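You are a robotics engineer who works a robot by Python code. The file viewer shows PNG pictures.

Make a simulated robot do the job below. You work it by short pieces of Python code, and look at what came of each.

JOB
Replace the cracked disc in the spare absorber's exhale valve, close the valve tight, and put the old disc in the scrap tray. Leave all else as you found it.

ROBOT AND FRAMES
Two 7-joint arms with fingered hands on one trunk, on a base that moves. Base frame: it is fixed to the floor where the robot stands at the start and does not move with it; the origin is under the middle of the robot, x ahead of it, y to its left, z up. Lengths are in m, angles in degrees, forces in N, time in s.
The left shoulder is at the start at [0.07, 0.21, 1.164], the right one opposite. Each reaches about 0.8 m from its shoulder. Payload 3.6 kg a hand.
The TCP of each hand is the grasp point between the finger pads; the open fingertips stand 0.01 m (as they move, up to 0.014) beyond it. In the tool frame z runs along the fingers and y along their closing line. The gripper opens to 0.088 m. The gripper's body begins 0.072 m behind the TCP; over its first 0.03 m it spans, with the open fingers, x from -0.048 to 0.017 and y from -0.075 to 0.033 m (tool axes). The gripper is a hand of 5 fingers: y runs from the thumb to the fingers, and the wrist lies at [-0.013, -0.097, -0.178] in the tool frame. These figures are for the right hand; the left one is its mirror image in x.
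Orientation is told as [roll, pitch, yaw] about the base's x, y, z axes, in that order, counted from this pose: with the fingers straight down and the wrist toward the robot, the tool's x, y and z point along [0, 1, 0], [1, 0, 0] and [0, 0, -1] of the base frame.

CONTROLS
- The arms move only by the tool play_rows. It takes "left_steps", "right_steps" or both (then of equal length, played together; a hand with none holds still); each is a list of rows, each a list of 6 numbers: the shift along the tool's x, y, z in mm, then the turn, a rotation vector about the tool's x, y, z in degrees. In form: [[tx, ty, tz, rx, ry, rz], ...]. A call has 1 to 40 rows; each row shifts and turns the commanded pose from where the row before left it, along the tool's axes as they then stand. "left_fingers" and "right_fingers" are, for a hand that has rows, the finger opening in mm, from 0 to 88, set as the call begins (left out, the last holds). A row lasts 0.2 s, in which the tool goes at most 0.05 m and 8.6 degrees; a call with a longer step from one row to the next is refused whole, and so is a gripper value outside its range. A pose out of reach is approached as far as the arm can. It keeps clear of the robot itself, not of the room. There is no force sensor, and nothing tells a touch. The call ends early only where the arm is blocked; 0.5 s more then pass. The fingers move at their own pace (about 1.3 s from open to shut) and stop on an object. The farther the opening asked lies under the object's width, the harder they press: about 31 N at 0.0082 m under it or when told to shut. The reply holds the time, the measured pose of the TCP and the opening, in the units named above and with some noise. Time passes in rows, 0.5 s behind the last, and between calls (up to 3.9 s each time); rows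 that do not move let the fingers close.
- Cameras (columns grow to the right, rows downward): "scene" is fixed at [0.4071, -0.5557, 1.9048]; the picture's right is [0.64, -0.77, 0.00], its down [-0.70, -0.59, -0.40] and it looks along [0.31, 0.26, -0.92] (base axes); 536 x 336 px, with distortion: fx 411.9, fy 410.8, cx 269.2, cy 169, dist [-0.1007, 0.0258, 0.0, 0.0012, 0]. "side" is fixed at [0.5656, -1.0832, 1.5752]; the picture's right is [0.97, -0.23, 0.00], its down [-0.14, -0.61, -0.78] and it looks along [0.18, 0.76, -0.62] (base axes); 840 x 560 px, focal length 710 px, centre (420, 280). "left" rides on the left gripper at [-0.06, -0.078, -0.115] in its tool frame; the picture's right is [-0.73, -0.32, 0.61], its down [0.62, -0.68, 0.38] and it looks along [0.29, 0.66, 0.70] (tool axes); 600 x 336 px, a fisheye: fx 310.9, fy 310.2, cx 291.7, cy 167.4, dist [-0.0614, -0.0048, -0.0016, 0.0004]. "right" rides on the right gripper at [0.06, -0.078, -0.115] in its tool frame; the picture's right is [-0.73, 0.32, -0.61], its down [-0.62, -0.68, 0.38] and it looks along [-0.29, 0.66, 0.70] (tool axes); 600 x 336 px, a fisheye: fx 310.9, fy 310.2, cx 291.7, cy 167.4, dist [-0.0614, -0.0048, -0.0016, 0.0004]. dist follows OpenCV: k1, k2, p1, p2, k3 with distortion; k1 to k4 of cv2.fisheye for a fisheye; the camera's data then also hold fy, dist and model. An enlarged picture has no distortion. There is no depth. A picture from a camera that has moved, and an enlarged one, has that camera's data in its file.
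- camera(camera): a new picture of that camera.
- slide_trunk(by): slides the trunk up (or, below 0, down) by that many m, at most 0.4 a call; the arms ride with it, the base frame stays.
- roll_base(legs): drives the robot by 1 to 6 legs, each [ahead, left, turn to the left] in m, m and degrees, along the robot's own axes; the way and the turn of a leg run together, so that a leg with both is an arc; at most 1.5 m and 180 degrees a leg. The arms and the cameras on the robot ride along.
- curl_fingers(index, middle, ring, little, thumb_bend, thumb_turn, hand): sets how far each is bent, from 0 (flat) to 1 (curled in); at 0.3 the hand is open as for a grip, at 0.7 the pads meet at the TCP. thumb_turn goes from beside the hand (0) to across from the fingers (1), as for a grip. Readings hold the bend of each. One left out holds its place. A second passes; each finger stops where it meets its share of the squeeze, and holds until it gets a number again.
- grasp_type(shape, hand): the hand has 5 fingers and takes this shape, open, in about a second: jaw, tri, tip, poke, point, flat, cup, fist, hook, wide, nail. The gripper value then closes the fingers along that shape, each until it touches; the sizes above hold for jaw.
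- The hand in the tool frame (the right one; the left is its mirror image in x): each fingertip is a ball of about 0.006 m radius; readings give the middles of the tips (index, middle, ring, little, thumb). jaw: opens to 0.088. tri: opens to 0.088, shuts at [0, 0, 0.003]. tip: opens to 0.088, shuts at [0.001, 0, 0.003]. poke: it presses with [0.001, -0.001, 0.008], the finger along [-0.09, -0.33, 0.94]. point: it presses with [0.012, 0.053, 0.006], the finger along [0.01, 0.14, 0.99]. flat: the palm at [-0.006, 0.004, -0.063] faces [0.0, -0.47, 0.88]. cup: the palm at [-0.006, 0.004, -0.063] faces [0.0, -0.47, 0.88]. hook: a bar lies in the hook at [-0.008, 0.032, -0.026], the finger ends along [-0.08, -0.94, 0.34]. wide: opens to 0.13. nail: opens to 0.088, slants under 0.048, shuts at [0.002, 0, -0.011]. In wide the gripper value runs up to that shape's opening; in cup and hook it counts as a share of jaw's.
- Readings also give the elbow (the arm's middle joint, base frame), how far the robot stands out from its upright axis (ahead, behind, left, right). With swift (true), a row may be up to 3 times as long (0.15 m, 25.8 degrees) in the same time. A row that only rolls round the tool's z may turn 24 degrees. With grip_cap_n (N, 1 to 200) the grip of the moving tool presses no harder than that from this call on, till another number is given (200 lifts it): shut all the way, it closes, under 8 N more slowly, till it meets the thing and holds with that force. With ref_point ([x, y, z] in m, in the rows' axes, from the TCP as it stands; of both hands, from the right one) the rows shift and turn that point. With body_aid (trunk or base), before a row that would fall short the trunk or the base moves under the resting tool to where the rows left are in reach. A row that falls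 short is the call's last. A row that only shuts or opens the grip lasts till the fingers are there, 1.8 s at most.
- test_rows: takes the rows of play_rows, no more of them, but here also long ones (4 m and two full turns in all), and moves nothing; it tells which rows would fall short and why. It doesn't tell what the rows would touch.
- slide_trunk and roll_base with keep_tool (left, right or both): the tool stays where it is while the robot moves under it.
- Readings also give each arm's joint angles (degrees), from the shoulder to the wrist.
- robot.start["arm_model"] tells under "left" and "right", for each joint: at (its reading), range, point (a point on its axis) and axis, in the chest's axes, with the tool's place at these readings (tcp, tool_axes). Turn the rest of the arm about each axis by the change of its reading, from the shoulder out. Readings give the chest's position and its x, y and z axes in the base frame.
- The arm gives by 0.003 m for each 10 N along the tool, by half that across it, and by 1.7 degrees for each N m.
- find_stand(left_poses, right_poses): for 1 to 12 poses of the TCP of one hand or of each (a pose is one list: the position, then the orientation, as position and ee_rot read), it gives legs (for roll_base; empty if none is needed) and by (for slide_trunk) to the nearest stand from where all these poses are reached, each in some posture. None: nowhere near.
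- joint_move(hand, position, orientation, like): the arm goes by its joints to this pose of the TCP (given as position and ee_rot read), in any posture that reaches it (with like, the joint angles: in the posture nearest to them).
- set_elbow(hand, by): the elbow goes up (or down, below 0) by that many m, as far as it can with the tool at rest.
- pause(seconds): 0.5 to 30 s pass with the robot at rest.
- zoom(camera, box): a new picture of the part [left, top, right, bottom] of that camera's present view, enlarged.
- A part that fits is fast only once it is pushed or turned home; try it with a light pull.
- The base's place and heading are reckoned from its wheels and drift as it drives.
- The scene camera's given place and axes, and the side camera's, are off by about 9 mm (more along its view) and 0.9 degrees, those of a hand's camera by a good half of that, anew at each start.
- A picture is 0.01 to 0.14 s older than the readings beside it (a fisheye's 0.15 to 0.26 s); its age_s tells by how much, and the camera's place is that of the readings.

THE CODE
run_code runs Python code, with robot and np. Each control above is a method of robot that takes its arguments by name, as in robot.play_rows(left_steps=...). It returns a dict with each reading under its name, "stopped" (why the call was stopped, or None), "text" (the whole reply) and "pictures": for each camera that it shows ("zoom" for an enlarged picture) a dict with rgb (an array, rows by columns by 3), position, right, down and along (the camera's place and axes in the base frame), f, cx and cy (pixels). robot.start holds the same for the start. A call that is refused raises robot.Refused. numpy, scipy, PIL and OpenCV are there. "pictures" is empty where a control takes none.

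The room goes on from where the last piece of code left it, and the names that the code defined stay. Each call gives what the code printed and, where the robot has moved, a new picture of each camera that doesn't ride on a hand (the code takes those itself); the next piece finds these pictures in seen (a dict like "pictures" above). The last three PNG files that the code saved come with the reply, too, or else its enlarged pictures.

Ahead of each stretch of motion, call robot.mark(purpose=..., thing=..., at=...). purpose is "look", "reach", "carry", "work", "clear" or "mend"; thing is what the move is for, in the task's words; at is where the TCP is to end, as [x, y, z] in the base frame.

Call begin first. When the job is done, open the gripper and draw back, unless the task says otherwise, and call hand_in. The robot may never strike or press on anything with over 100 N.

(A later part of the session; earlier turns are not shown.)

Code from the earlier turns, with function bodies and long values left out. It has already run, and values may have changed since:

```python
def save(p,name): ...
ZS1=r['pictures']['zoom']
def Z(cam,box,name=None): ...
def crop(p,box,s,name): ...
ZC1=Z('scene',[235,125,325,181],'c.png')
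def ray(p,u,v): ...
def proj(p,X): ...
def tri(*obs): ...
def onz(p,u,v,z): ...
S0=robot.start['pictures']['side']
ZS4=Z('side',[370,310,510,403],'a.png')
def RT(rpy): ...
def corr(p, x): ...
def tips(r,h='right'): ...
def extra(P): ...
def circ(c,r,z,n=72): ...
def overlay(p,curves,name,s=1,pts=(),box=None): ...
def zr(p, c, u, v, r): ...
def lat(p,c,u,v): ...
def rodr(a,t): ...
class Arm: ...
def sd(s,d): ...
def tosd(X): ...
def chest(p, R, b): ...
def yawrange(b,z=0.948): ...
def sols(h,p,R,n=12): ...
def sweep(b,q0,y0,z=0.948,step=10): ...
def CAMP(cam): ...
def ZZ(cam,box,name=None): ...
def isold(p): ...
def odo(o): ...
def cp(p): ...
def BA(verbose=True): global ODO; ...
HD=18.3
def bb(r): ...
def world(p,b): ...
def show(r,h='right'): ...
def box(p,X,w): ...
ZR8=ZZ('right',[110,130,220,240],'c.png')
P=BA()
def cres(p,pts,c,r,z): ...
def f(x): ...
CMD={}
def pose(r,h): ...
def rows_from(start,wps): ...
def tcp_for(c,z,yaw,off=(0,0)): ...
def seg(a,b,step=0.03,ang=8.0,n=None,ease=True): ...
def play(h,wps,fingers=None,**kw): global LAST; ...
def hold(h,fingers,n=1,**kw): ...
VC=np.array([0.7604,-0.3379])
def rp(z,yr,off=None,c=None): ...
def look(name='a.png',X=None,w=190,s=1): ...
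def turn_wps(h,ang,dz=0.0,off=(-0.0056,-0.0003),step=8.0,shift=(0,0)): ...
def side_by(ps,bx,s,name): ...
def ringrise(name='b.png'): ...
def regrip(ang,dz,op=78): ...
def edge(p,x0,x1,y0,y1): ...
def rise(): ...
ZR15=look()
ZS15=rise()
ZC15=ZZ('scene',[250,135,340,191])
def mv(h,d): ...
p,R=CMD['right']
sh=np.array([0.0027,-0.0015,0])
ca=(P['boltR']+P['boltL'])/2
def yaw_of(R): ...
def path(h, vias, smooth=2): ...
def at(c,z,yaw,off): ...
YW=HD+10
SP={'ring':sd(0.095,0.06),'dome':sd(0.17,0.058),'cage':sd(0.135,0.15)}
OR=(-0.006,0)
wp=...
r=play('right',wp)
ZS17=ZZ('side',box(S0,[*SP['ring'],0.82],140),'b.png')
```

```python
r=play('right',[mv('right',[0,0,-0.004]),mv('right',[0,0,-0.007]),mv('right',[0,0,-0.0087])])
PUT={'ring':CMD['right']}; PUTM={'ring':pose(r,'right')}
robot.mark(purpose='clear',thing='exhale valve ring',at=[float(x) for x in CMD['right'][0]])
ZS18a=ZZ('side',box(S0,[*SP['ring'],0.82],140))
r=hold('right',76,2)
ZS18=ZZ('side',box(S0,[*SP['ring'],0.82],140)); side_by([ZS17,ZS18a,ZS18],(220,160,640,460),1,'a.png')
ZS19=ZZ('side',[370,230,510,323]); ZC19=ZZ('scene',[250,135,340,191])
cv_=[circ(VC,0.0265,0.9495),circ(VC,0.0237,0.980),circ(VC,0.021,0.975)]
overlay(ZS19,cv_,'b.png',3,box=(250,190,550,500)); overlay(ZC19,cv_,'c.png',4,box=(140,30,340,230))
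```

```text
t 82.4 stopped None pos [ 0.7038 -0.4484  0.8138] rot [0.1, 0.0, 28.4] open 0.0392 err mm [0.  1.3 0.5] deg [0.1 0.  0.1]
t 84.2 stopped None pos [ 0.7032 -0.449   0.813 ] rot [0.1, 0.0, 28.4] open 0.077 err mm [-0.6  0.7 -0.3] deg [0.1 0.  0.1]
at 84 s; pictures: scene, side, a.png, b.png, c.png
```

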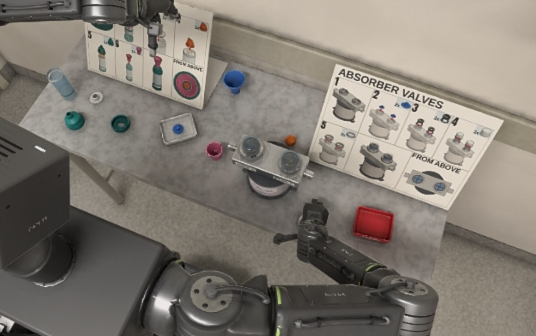

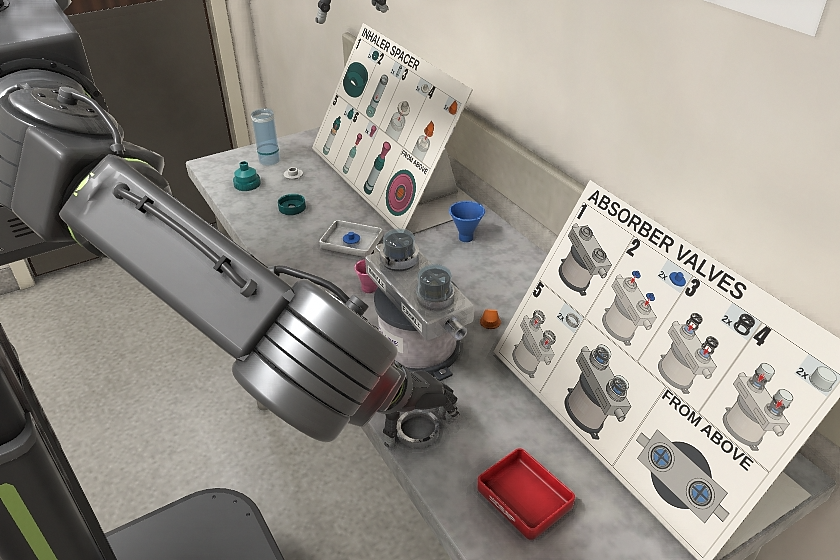

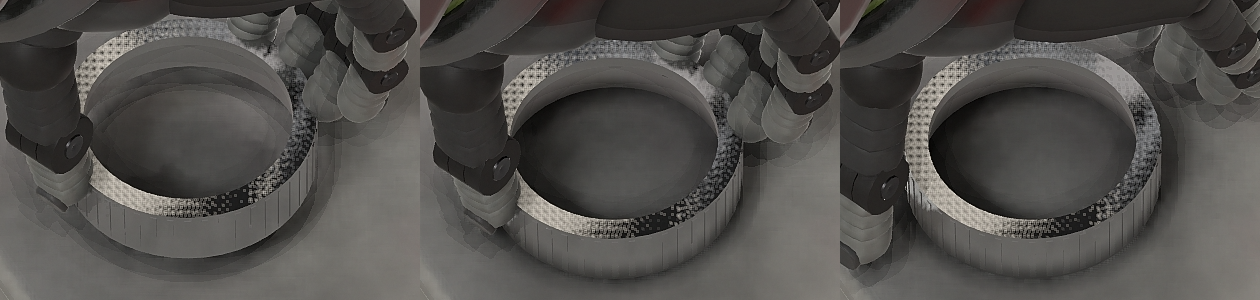

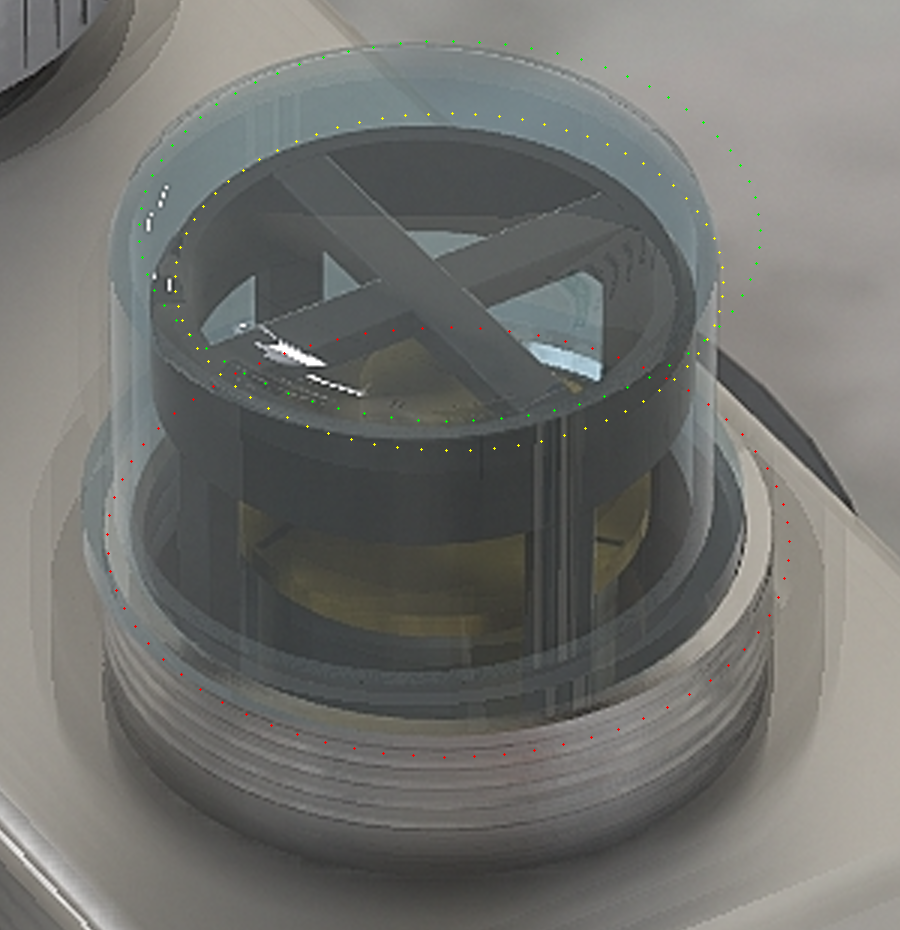

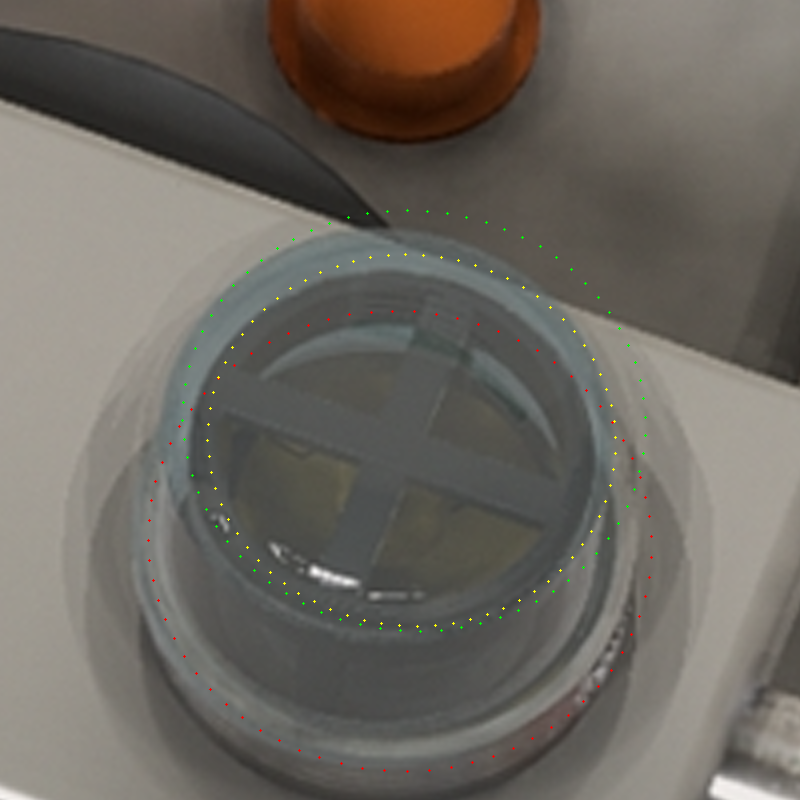

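```python
DC=np.array([0.7586,-0.3369]); OD=(-0.0055,0)
robot.mark(purpose='reach',thing='exhale valve dome',at=[float(x) for x in at(DC,0.975,YW,OD)])
wp=path('right',[(at(SP['ring'],0.85,YW,OR),YW,0.025),(at(sd(0.09,0.065),0.97,YW,OR),YW,0.04),(at(sd(0.05,0.10),1.012,YW,OR),YW,0.035),(at(DC,1.012,YW,OD),YW,0.03),(at(DC,0.975,YW,OD),YW,0.015)])
r=play('right',wp,72); show(r)
ZR20=look(X=[*DC,0.965],w=190); overlay(ZR20,[circ(DC,0.0237,0.980),circ(DC,0.026,0.952)],'a.png',2,pts=tips(r))
ZS20=ZZ('side',[370,230,510,323]); overlay(ZS20,[],'b.png',1,pts=tips(r))
```

```text
t 87.4 stopped None pos [ 0.7552 -0.3319  0.9762] rot [0.1, 0.0, 28.4] open 0.0726 err mm [-0.8  0.2  1.2] deg [0.1 0.  0.1]
{'clock': 87.4, 'stopped': None, 'right_position': [0.7552, -0.3319, 0.9762], 'right_ee_rot': [0.1, 0.0, 28.4], 'right_opening': 0.0726, 'right_joint angles': [86.1, 60.0, -112.1, 124.0, 34.9, -54.8, 75.8], 'right_bend': [0.37, 0.37, 0.37, 0.4, 0.37, 0.98], 'right_fingertips': [[0.0053, 0.042, 0.0023], [-0.009, 0.043, 0.0034], [-0.0229, 0.0429, 0.0013], [-0.035, 0.0399, -0.0125], [-0.0002, -0.042, 0.0036]], 'chest position': [0.2507, -0.2954, 1.2842]}
at 87 s; pictures: scene, side, a.png, b.png
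```

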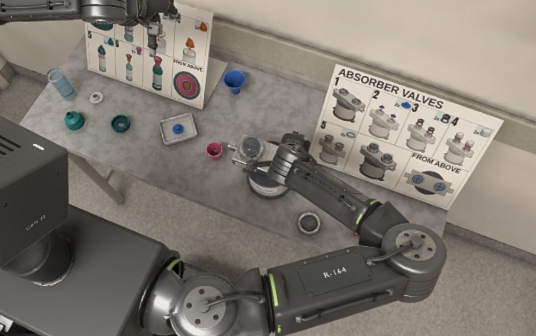

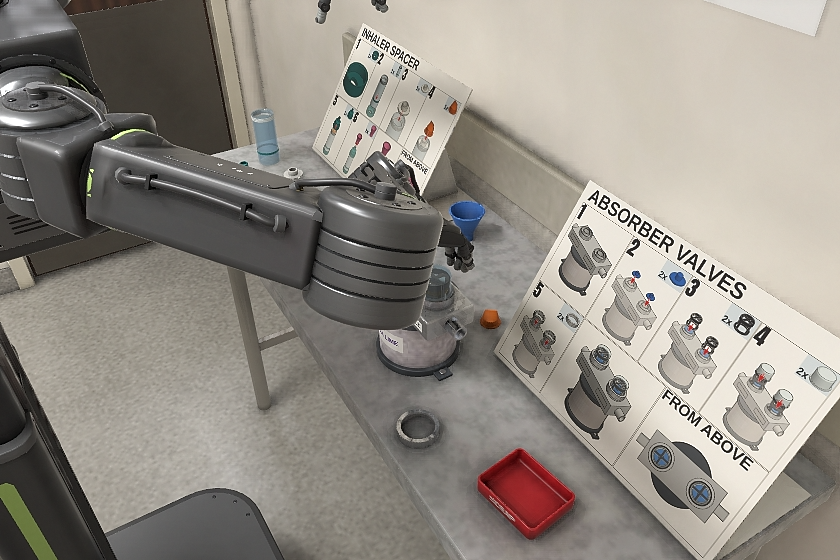

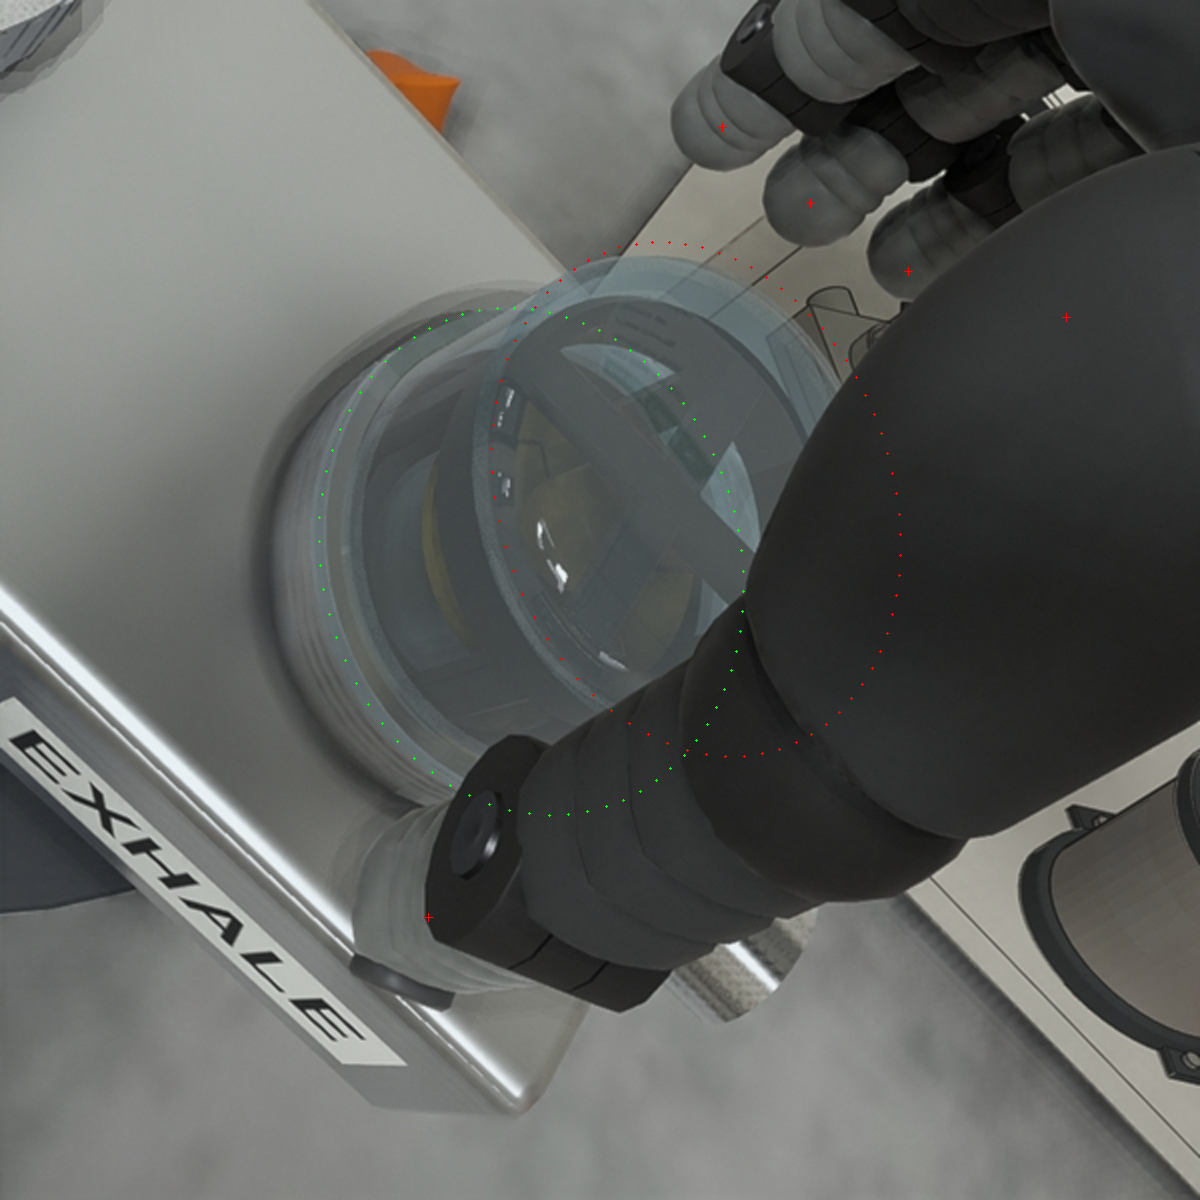

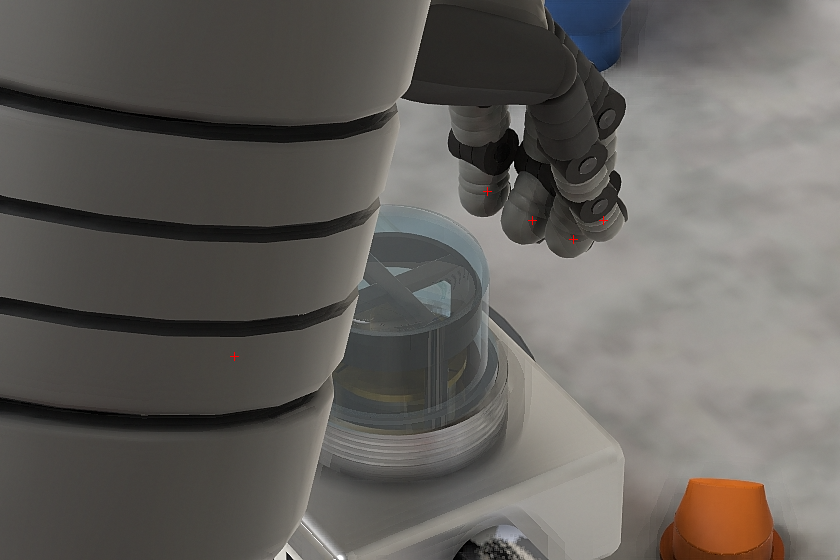

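```python
g=mv('right',[0,0,-0.002])
r=play('right',[g]*5,0,grip_cap_n=12); print(r['right_fingertips'],r['right_bend']); GOT={'dome':CMD['right']}; GOTM={'dome':pose(r,'right')}
ZR21=look('a.png',X=[*DC,0.965],w=190)
robot.mark(purpose='carry',thing='exhale valve dome',at=[float(x) for x in g[0]+[0,0,0.04]])
r=play('right',[mv('right',[0,0,dz]) for dz in(0.003,0.008,0.015,0.023,0.031,0.038)]); print(r['right_fingertips'])
ZR22=look('b.png',X=[*DC,0.985],w=210); ZS22=ZZ('side',[370,230,510,323],'c.png')
```

```text
t 89.0 stopped None pos [ 0.7554 -0.3307  0.9749] rot [0.1, -0.1, 28.4] open 0.0397 err mm [-0.6  1.4  1.9] deg [ 0.1 -0.   0.1]
[[0.0057, 0.0227, 0.0039], [-0.0087, 0.0276, 0.0039], [-0.0229, 0.024, 0.0007], [-0.0361, 0.0207, -0.0106], [0.0005, -0.0281, 0.0025]] [0.55, 0.5, 0.54, 0.58, 0.52, 1.0]
t 90.8 stopped None pos [ 0.7544 -0.3319  1.0103] rot [0.1, -0.1, 28.4] open 0.0334 err mm [-1.6  0.2 -0.7] deg [ 0.1 -0.   0.1]
[[0.0049, 0.0202, 0.0046], [-0.0091, 0.0248, 0.003], [-0.0241, 0.022, 0.0006], [-0.0357, 0.0175, -0.0116], [0.001, -0.0261, 0.0026]]
at 91 s; pictures: scene, side, a.png, b.png, c.png
```

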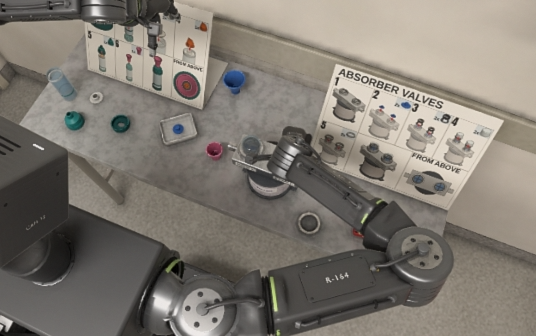

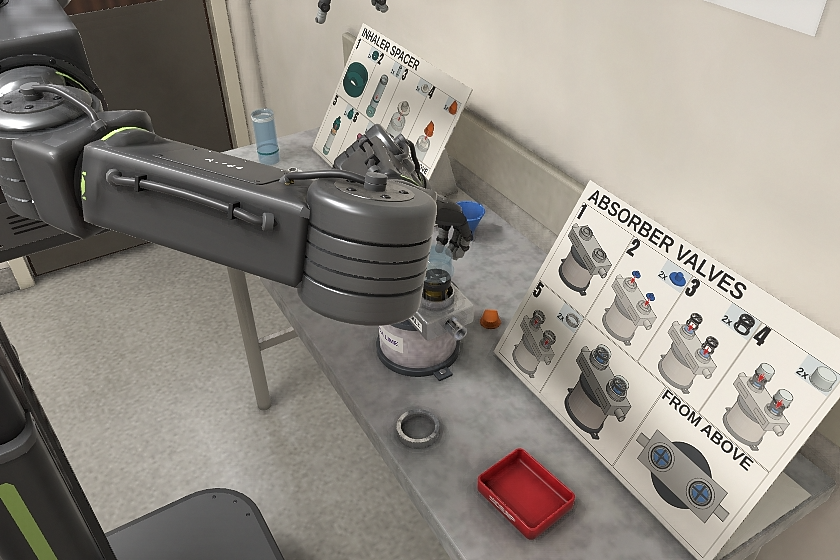

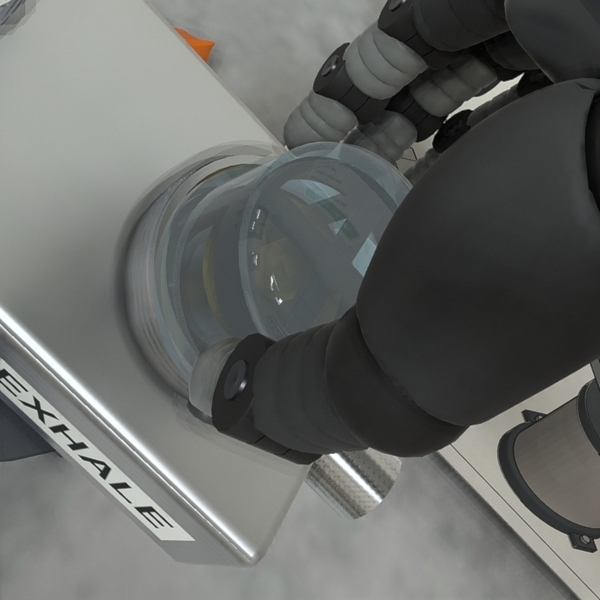

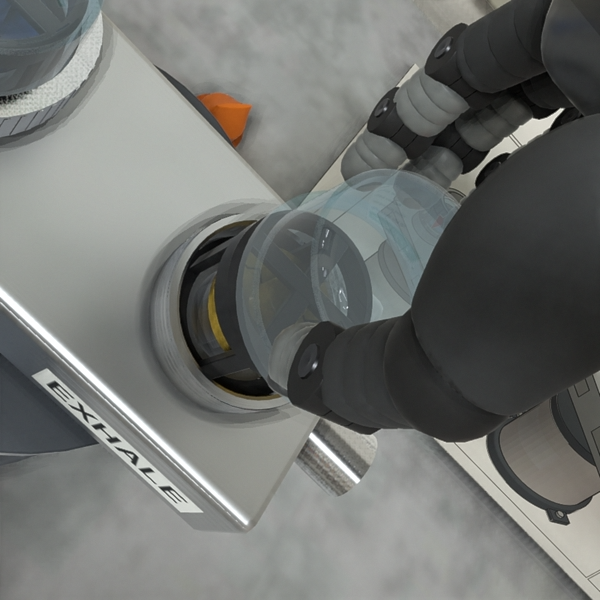

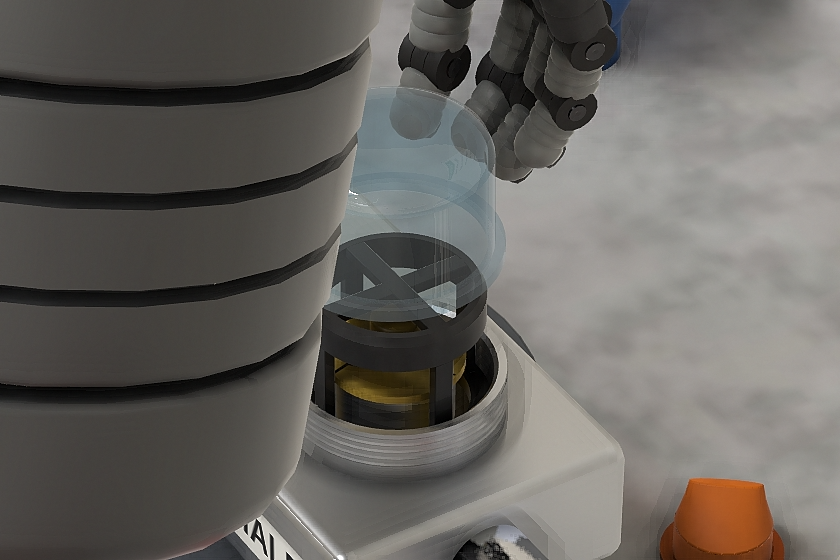

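```python
OD=(-0.008,-0.001)
robot.mark(purpose='carry',thing='exhale valve dome',at=[float(x) for x in at(SP['dome'],0.823,YW,OD)])
wp=path('right',[(at(sd(0.07,0.105),1.015,YW,OD),YW,0.03),(at(sd(0.15,0.066),0.96,YW,OD),YW,0.04),(at(SP['dome'],0.86,YW,OD),YW,0.04),(at(SP['dome'],0.834,YW,OD),YW,0.015),(at(SP['dome'],0.8235,YW,OD),YW,0.006)])
r=play('right',wp); print(r['right_fingertips'])
ZR23=look('a.png',X=[*SP['dome'],0.82],w=200); ZS23=ZZ('side',box(S0,[*SP['dome'],0.82],140),'b.png')
ZS24=ZZ('side',[370,230,510,323],'c.png'); ZC24=ZZ('scene',[250,135,340,191])
```

```text
t 93.9 stopped None pos [ 0.7253 -0.5195  0.8251] rot [0.1, -0.1, 28.4] open 0.0338 err mm [ 0.6 -0.   1.6] deg [ 0.1 -0.   0.1]
[[0.0052, 0.0188, 0.0023], [-0.0084, 0.0246, 0.0031], [-0.0241, 0.022, 0.0006], [-0.0357, 0.0175, -0.0116], [0.0002, -0.026, 0.0025]]
at 94 s; pictures: scene, side, a.png, b.png, c.png
```

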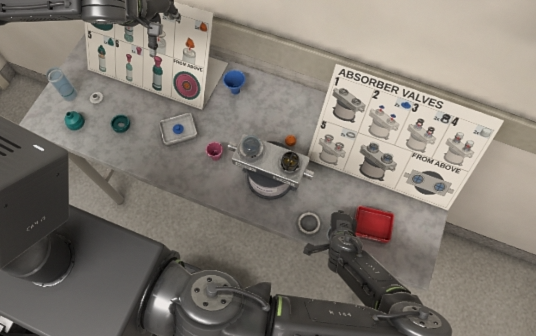

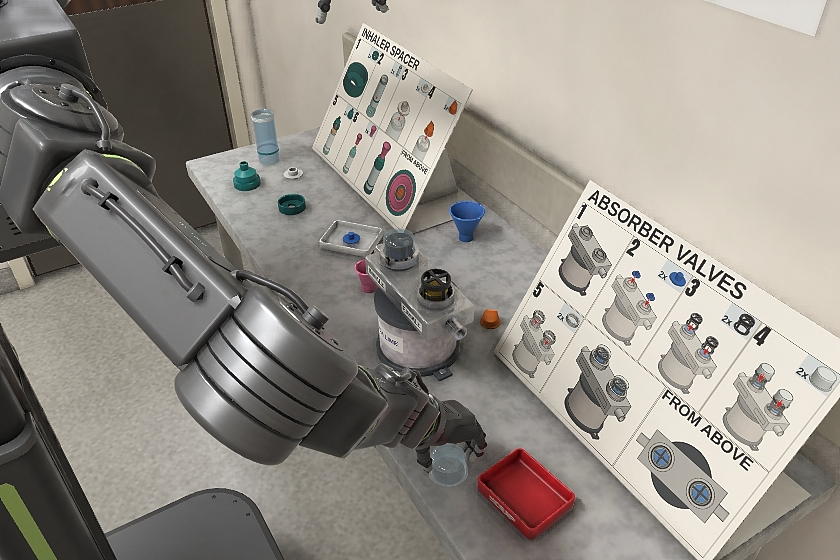

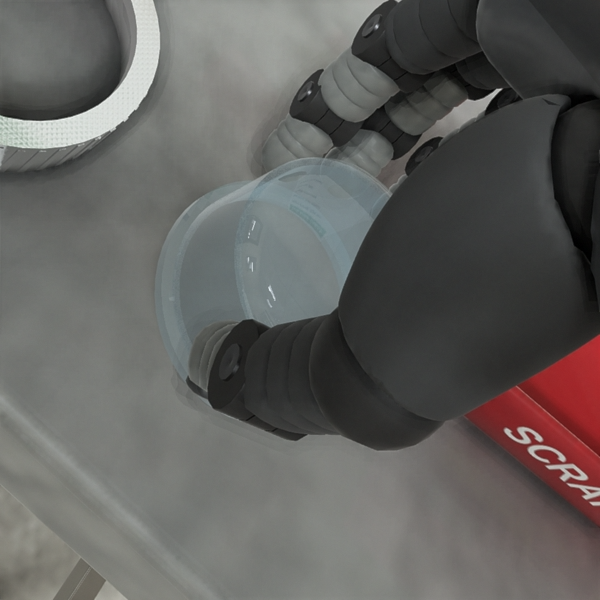

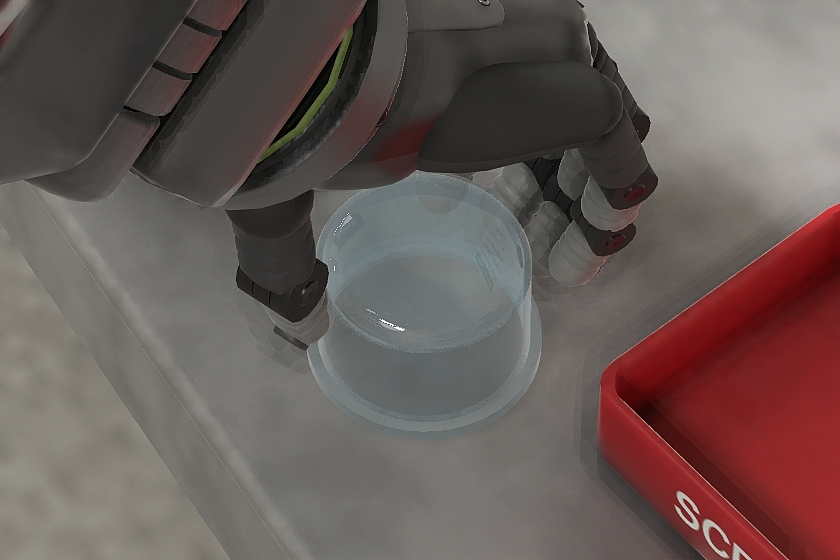

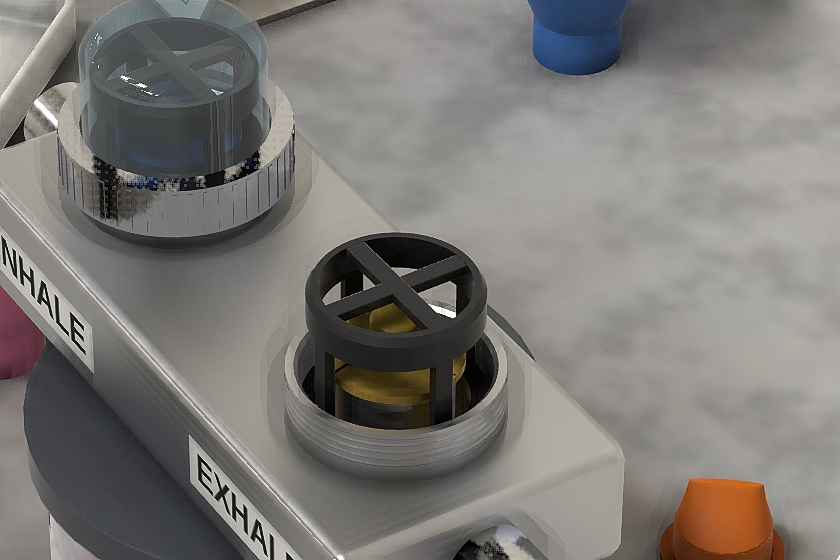

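```python
r=play('right',[mv('right',[0,0,-0.0015])]); PUT['dome']=CMD['right']
robot.mark(purpose='clear',thing='exhale valve dome',at=[float(x) for x in CMD['right'][0]])
r=hold('right',66,2)
ZS25=ZZ('side',box(S0,[*SP['dome'],0.82],140)); side_by([ZS23,ZS25],(220,160,640,460),1,'a.png')
FC=VC+[-0.0004,0.0014]  # collar axis as the fixed cameras see it
cv_=[circ(FC,0.026,0.951),circ(FC,0.021,0.975),circ(FC,0.0165,0.955)]
overlay(ZS24,cv_,'b.png',3,box=(250,210,550,500)); overlay(ZC24,cv_,'c.png',4,box=(140,60,340,240))
```

```text
t 94.3 stopped None pos [ 0.7248 -0.5191  0.8239] rot [0.1, -0.1, 28.4] open 0.0338 err mm [0.1 0.4 1.9] deg [ 0.1 -0.   0.1]
t 95.9 stopped None pos [ 0.7246 -0.519   0.8238] rot [0.1, 0.0, 28.4] open 0.0666 err mm [-0.1  0.5  1.8] deg [0.1 0.  0.1]
at 96 s; pictures: scene, side, a.png, b.png, c.png
```

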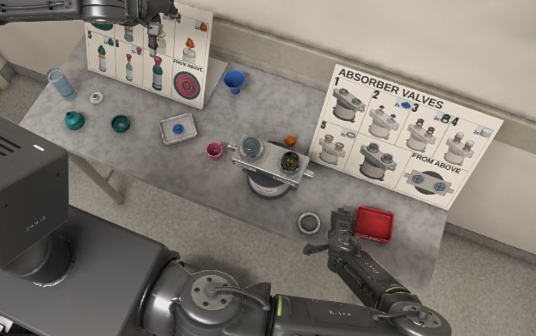

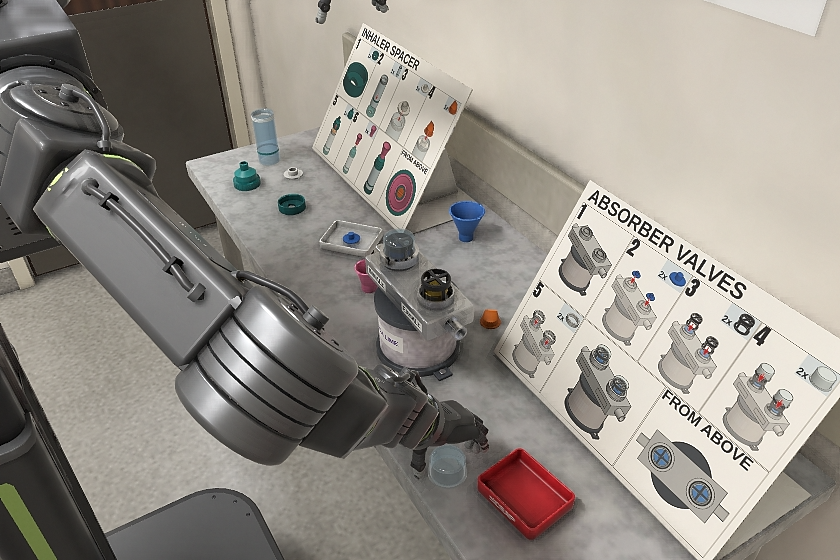

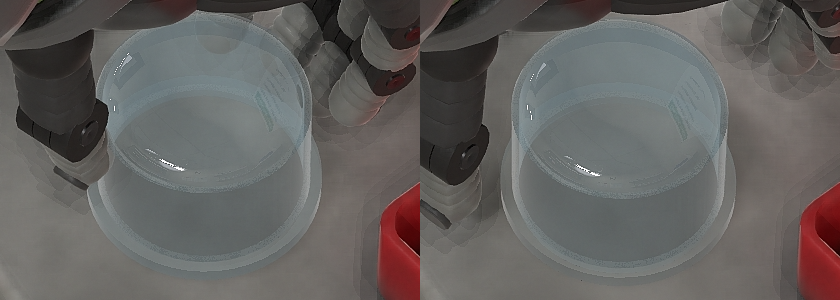

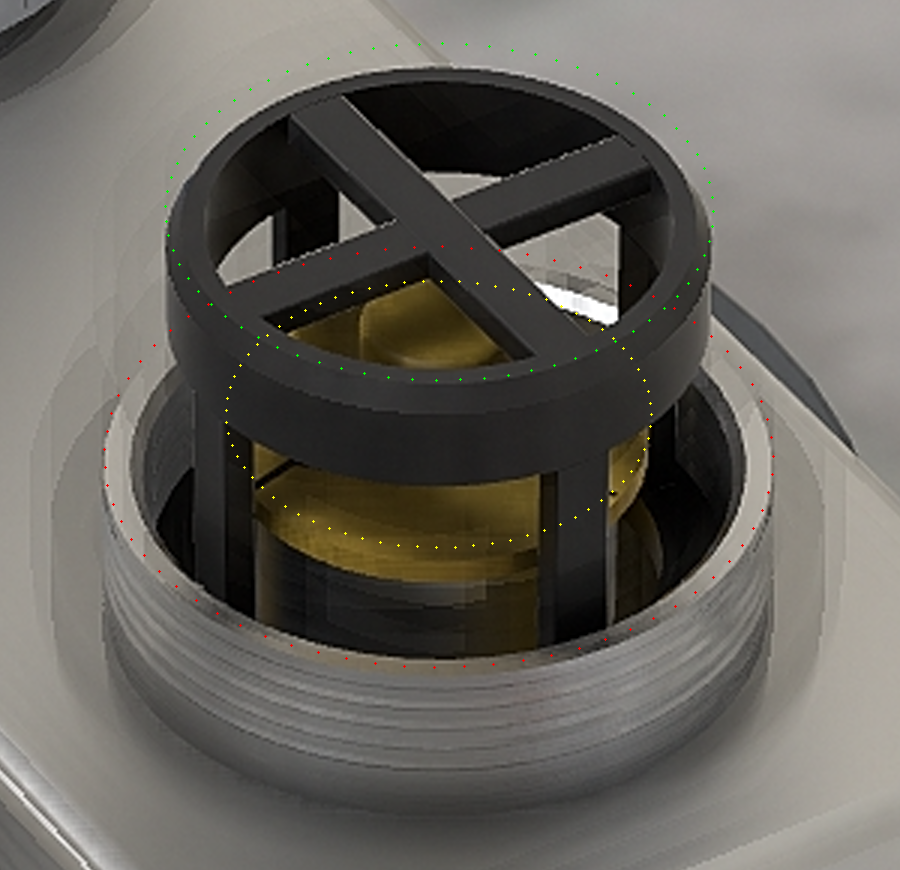

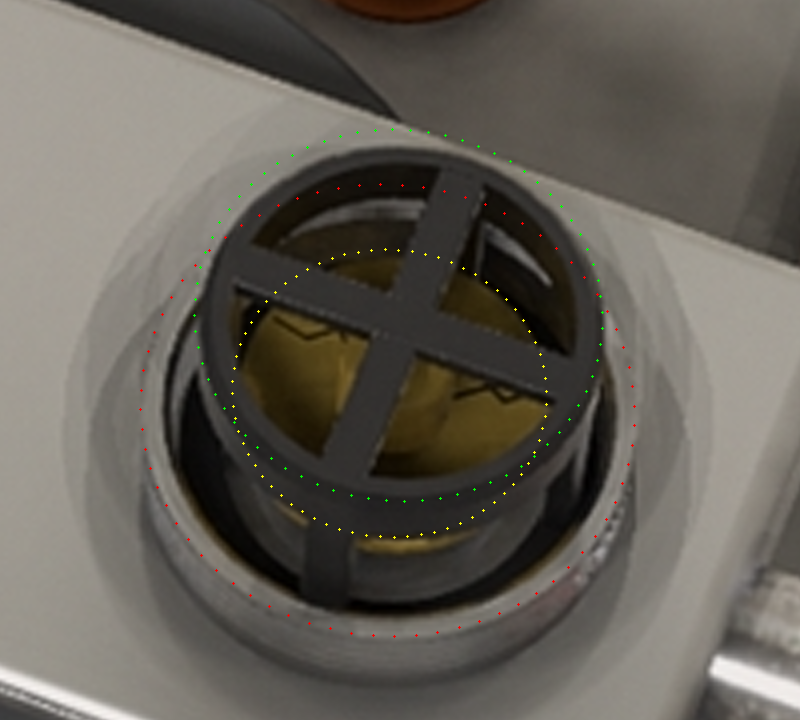

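```python
CC=np.array([0.7603,-0.3378]); OT=(-0.0018,0)
robot.mark(purpose='reach',thing='exhale valve cage',at=[float(x) for x in at(CC,0.972,YW,OT)])
r=robot.grasp_type(shape='tri',hand='right'); LAST=r; print(r['right_fingertips'],r['right_opening'])
wp=path('right',[(at(SP['dome'],0.86,YW,OD),YW,0.025),(at(sd(0.15,0.066),0.96,YW,OD),YW,0.04),(at(sd(0.06,0.10),1.008,YW,OT),YW,0.04),(at(CC,1.005,YW,OT),YW,0.03),(at(CC,0.9725,YW,OT),YW,0.013)])
r=play('right',wp,62); show(r)
ZR26=look(X=[*CC,0.965],w=190); overlay(ZR26,[circ(CC,0.021,0.9725),circ(CC,0.021,0.965),circ(VC,0.026,0.951)],'a.png',2,pts=tips(r))
ZS26=ZZ('side',[370,230,510,323]); overlay(ZS26,[],'b.png',1,pts=tips(r))
```

```text
[[0.0075, 0.0485, 0.003], [-0.007, 0.0493, 0.0027], [-0.0205, -0.0076, -0.0405], [-0.0311, -0.0067, -0.0468], [0.0004, -0.0498, 0.0012]] 0.0829
t 100.1 stopped None pos [ 0.76   -0.3339  0.9741] rot [0.1, 0.0, 28.4] open 0.0614 err mm [0.6 2.3 1.6] deg [0.1 0.  0.1]
{'clock': 100.1, 'stopped': None, 'right_position': [0.76, -0.3339, 0.9741], 'right_ee_rot': [0.1, 0.0, 28.4], 'right_opening': 0.0614, 'right_joint angles': [85.1, 60.6, -110.9, 123.5, 35.3, -54.5, 74.5], 'right_bend': [0.42, 0.42, 0.95, 0.96, 0.43, 0.99], 'right_fingertips': [[0.0072, 0.037, 0.0046], [-0.0072, 0.0366, 0.0029], [-0.0207, -0.0061, -0.0463], [-0.0303, -0.0071, -0.0522], [-0.0003, -0.0375, 0.0024]], 'chest position': [0.2504, -0.2954, 1.2822]}
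at 100 s; pictures: scene, side, a.png, b.png
```

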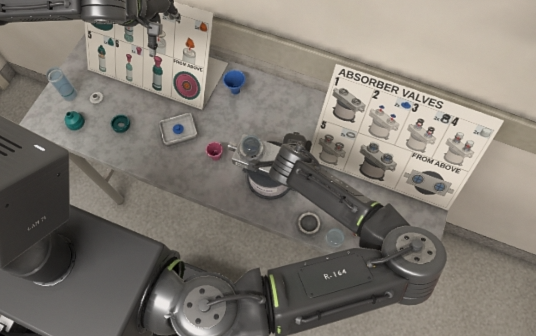

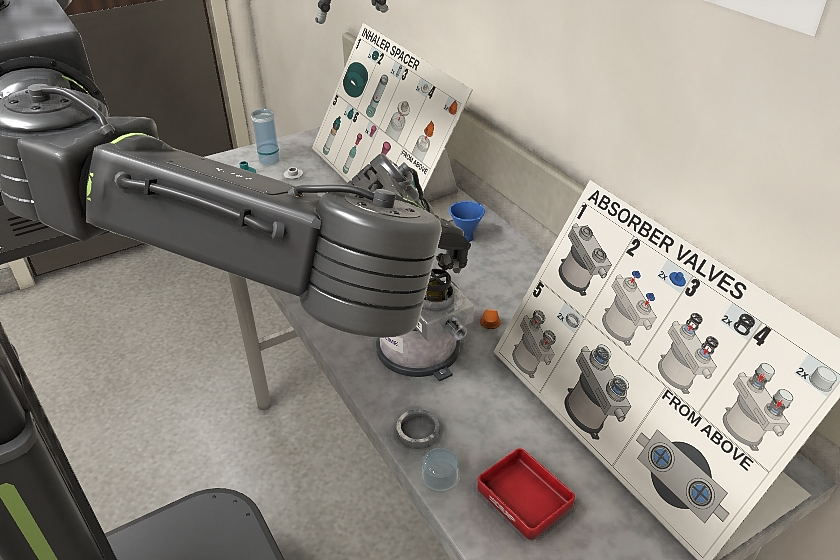

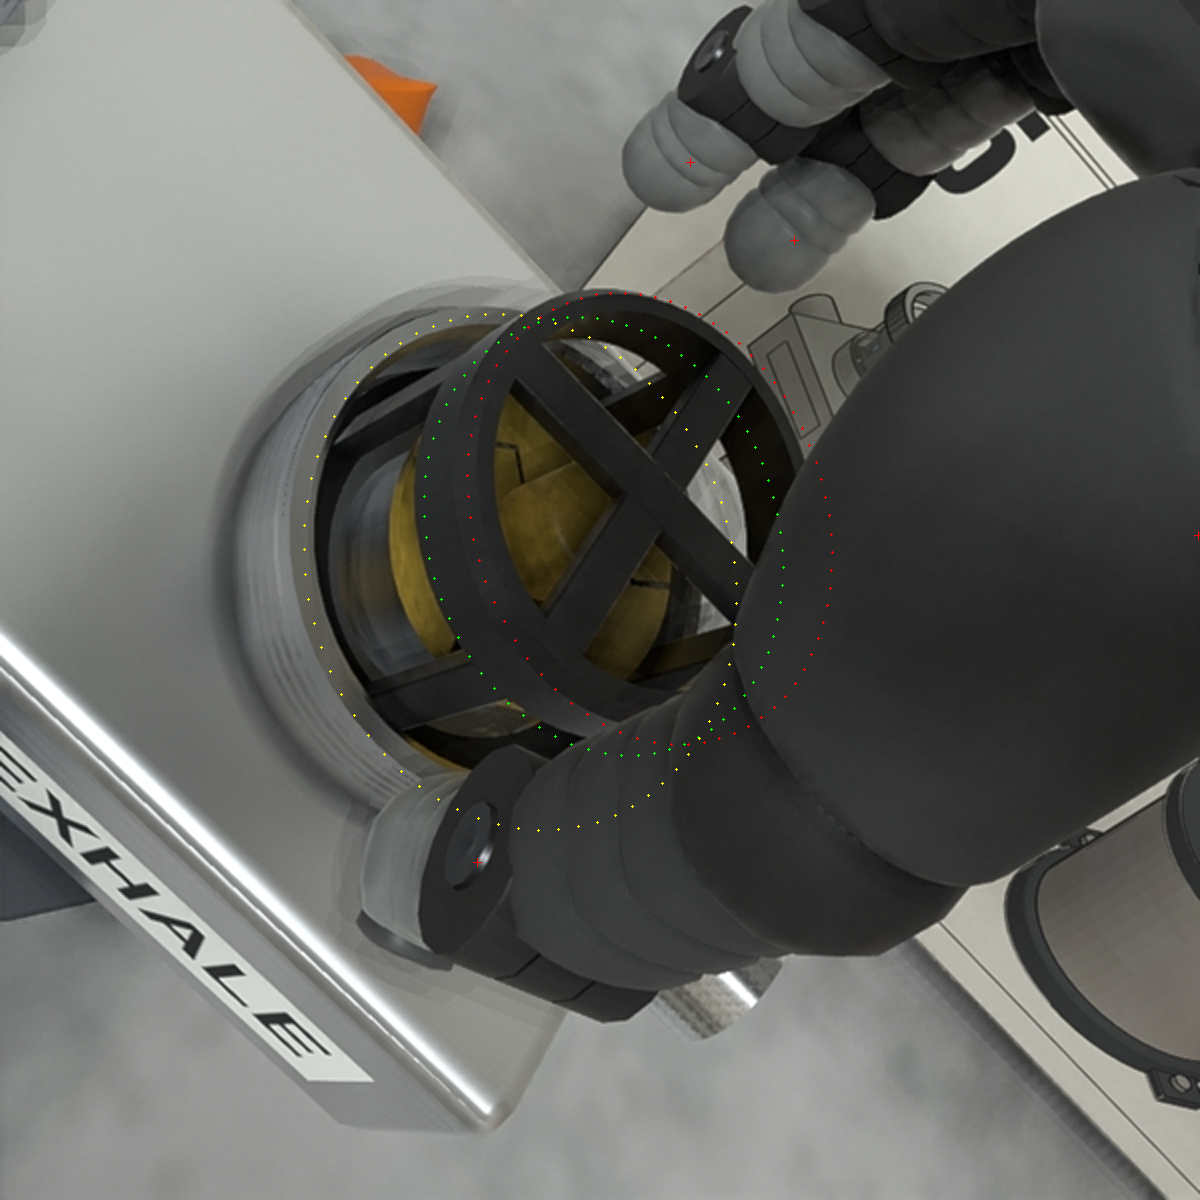

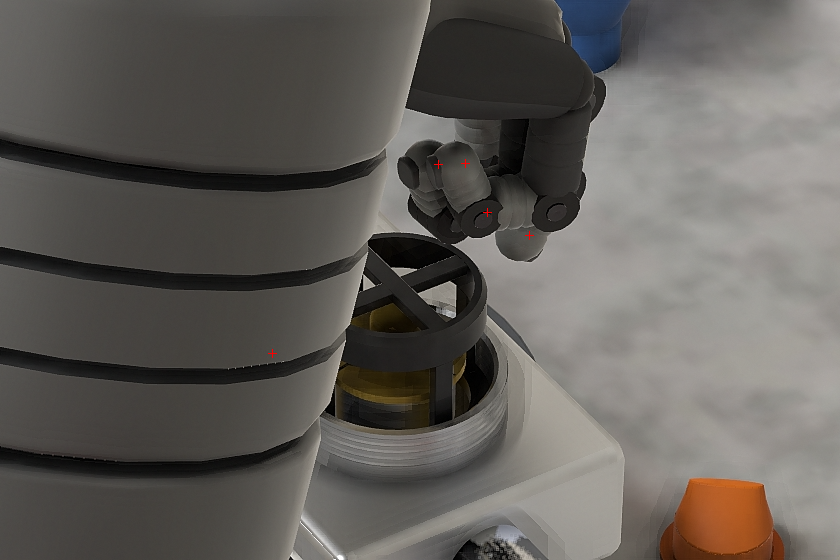

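```python
OT=(0,0)
g=mv('right',[0.0001,-0.0034,-0.0018])
play('right',[g,g])
r=play('right',[g]*4,0,grip_cap_n=8); print(r['right_fingertips'],r['right_bend']); GOT['cage']=CMD['right']; GOTM['cage']=pose(r,'right')
ZR27=look(X=[*CC,0.965],w=190); overlay(ZR27,[circ(CC,0.021,0.9725),circ(CC,0.021,0.965),circ(VC,0.026,0.951)],'a.png',2,pts=tips(r))
ZS27=ZZ('side',[370,230,510,323]); side_by([ZS26,ZS27],(320,180,560,480),2,'b.png')
```

```text
t 100.6 stopped None pos [ 0.7587 -0.3372  0.9728] rot [0.1, -0.1, 28.4] open 0.0614 err mm [-0.8  2.4  2.1] deg [ 0.1 -0.   0.1]
t 102.8 stopped None pos [ 0.7588 -0.3371  0.9728] rot [0.1, -0.1, 28.4] open 0.0352 err mm [-0.7  2.5  2.1] deg [ 0.1 -0.   0.1]
[[0.0069, 0.0247, 0.0038], [-0.0074, 0.0239, 0.0025], [-0.0213, -0.0066, -0.0531], [-0.03, -0.0071, -0.0568], [-0.0003, -0.0249, 0.0026]] [0.53, 0.54, 0.99, 1.0, 0.54, 1.0]
at 103 s; pictures: scene, side, a.png, b.png
```

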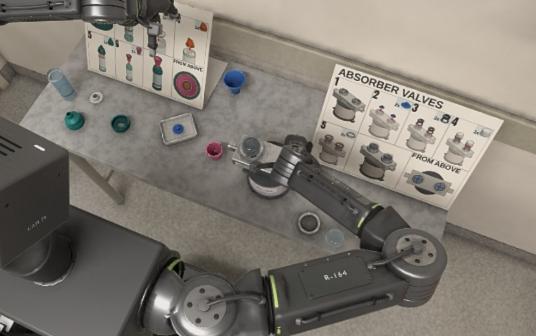

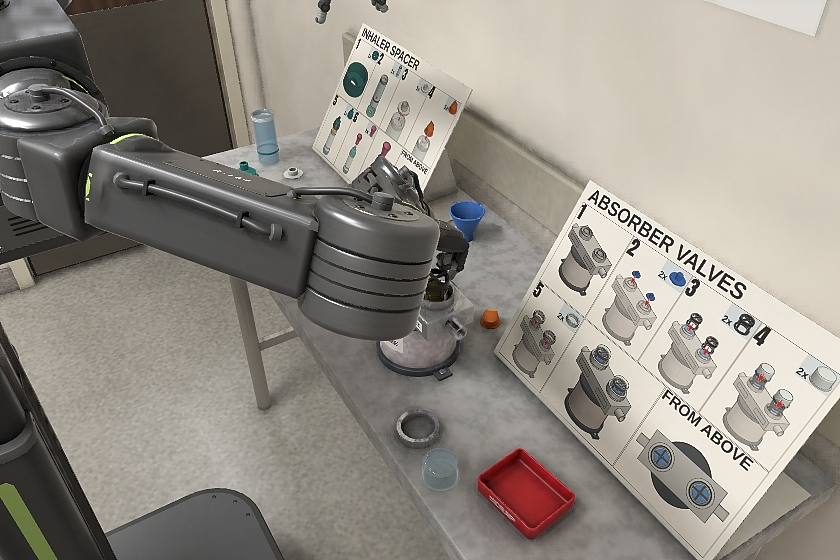

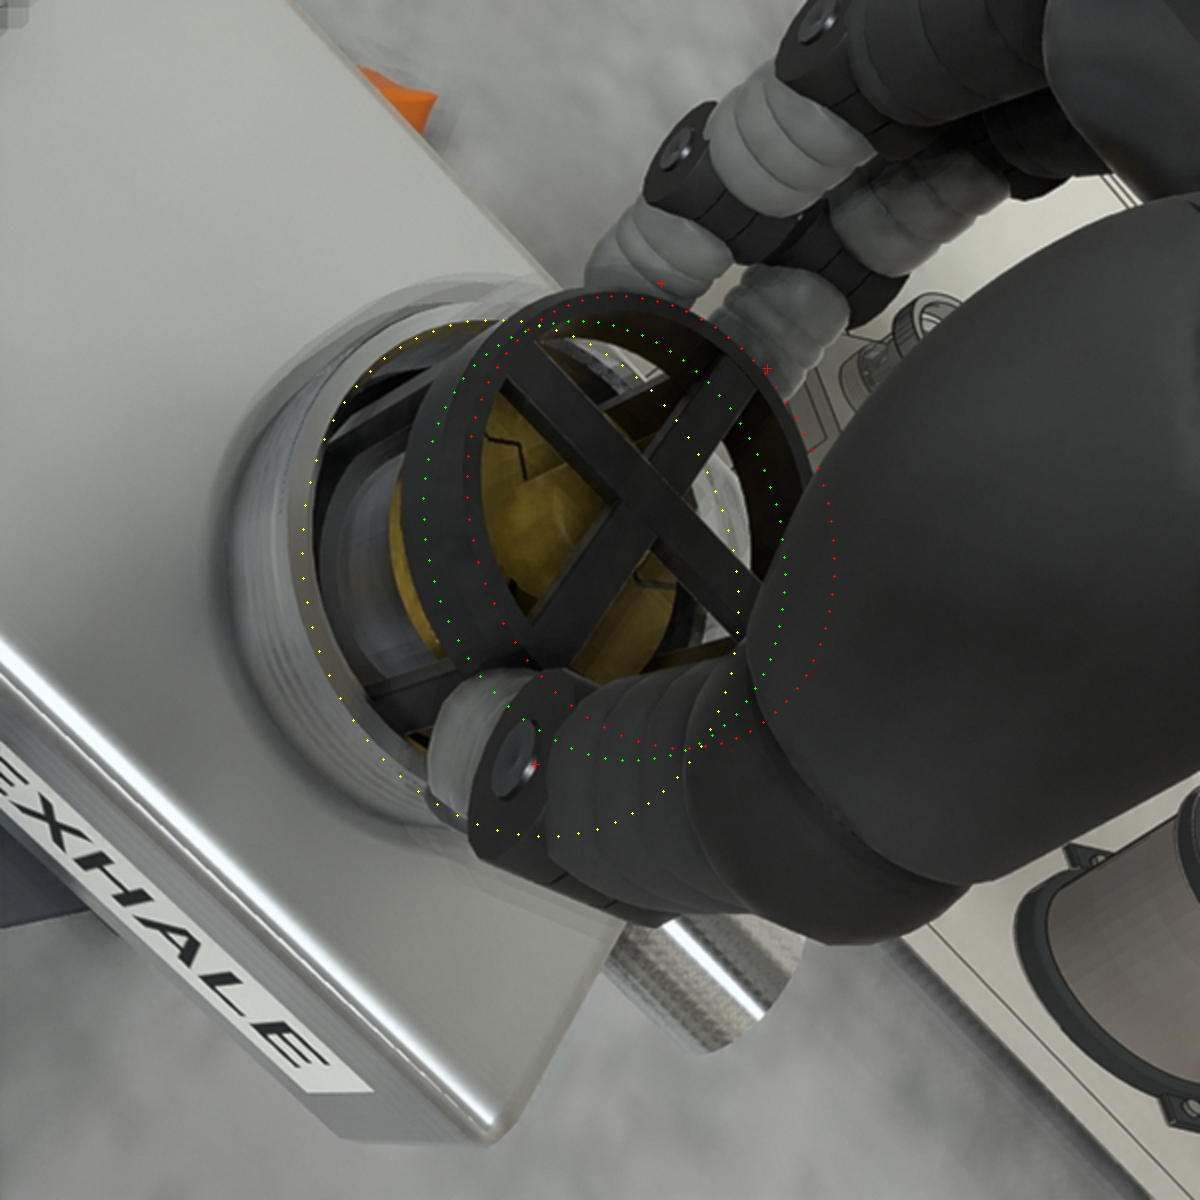

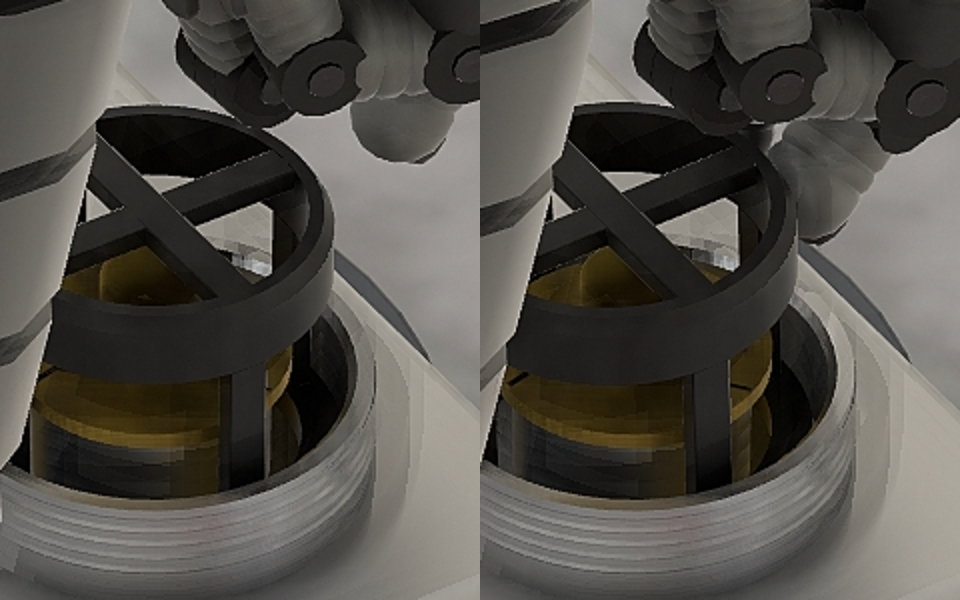

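```python
robot.mark(purpose='carry',thing='exhale valve cage',at=[0.7603,-0.3375,1.015])
sh=np.array([0.0015,-0.0003,0])
r=play('right',[mv('right',sh+[0,0,dz]) for dz in(0.0005,0.003,0.007,0.011,0.015,0.020,0.026,0.033,0.040,0.044)]); print(r['right_fingertips'])
ZR28=look(X=[*CC,0.98],w=190,s=2)
ZS28=ZZ('side',[370,230,510,323],'b.png'); UP={'cage':(CMD['right'],pose(r,'right'))}
```

```text
t 105.2 stopped None pos [ 0.7598 -0.3381  1.0149] rot [0.1, -0.1, 28.4] open 0.0355 err mm [-1.2  1.8  0.2] deg [ 0.1 -0.   0.1]
[[0.0075, 0.0234, 0.0028], [-0.0074, 0.0239, 0.0025], [-0.0212, -0.004, -0.0541], [-0.0309, -0.0051, -0.0586], [-0.0003, -0.0249, 0.0026]]
at 105 s; pictures: scene, side, a.png, b.png
```

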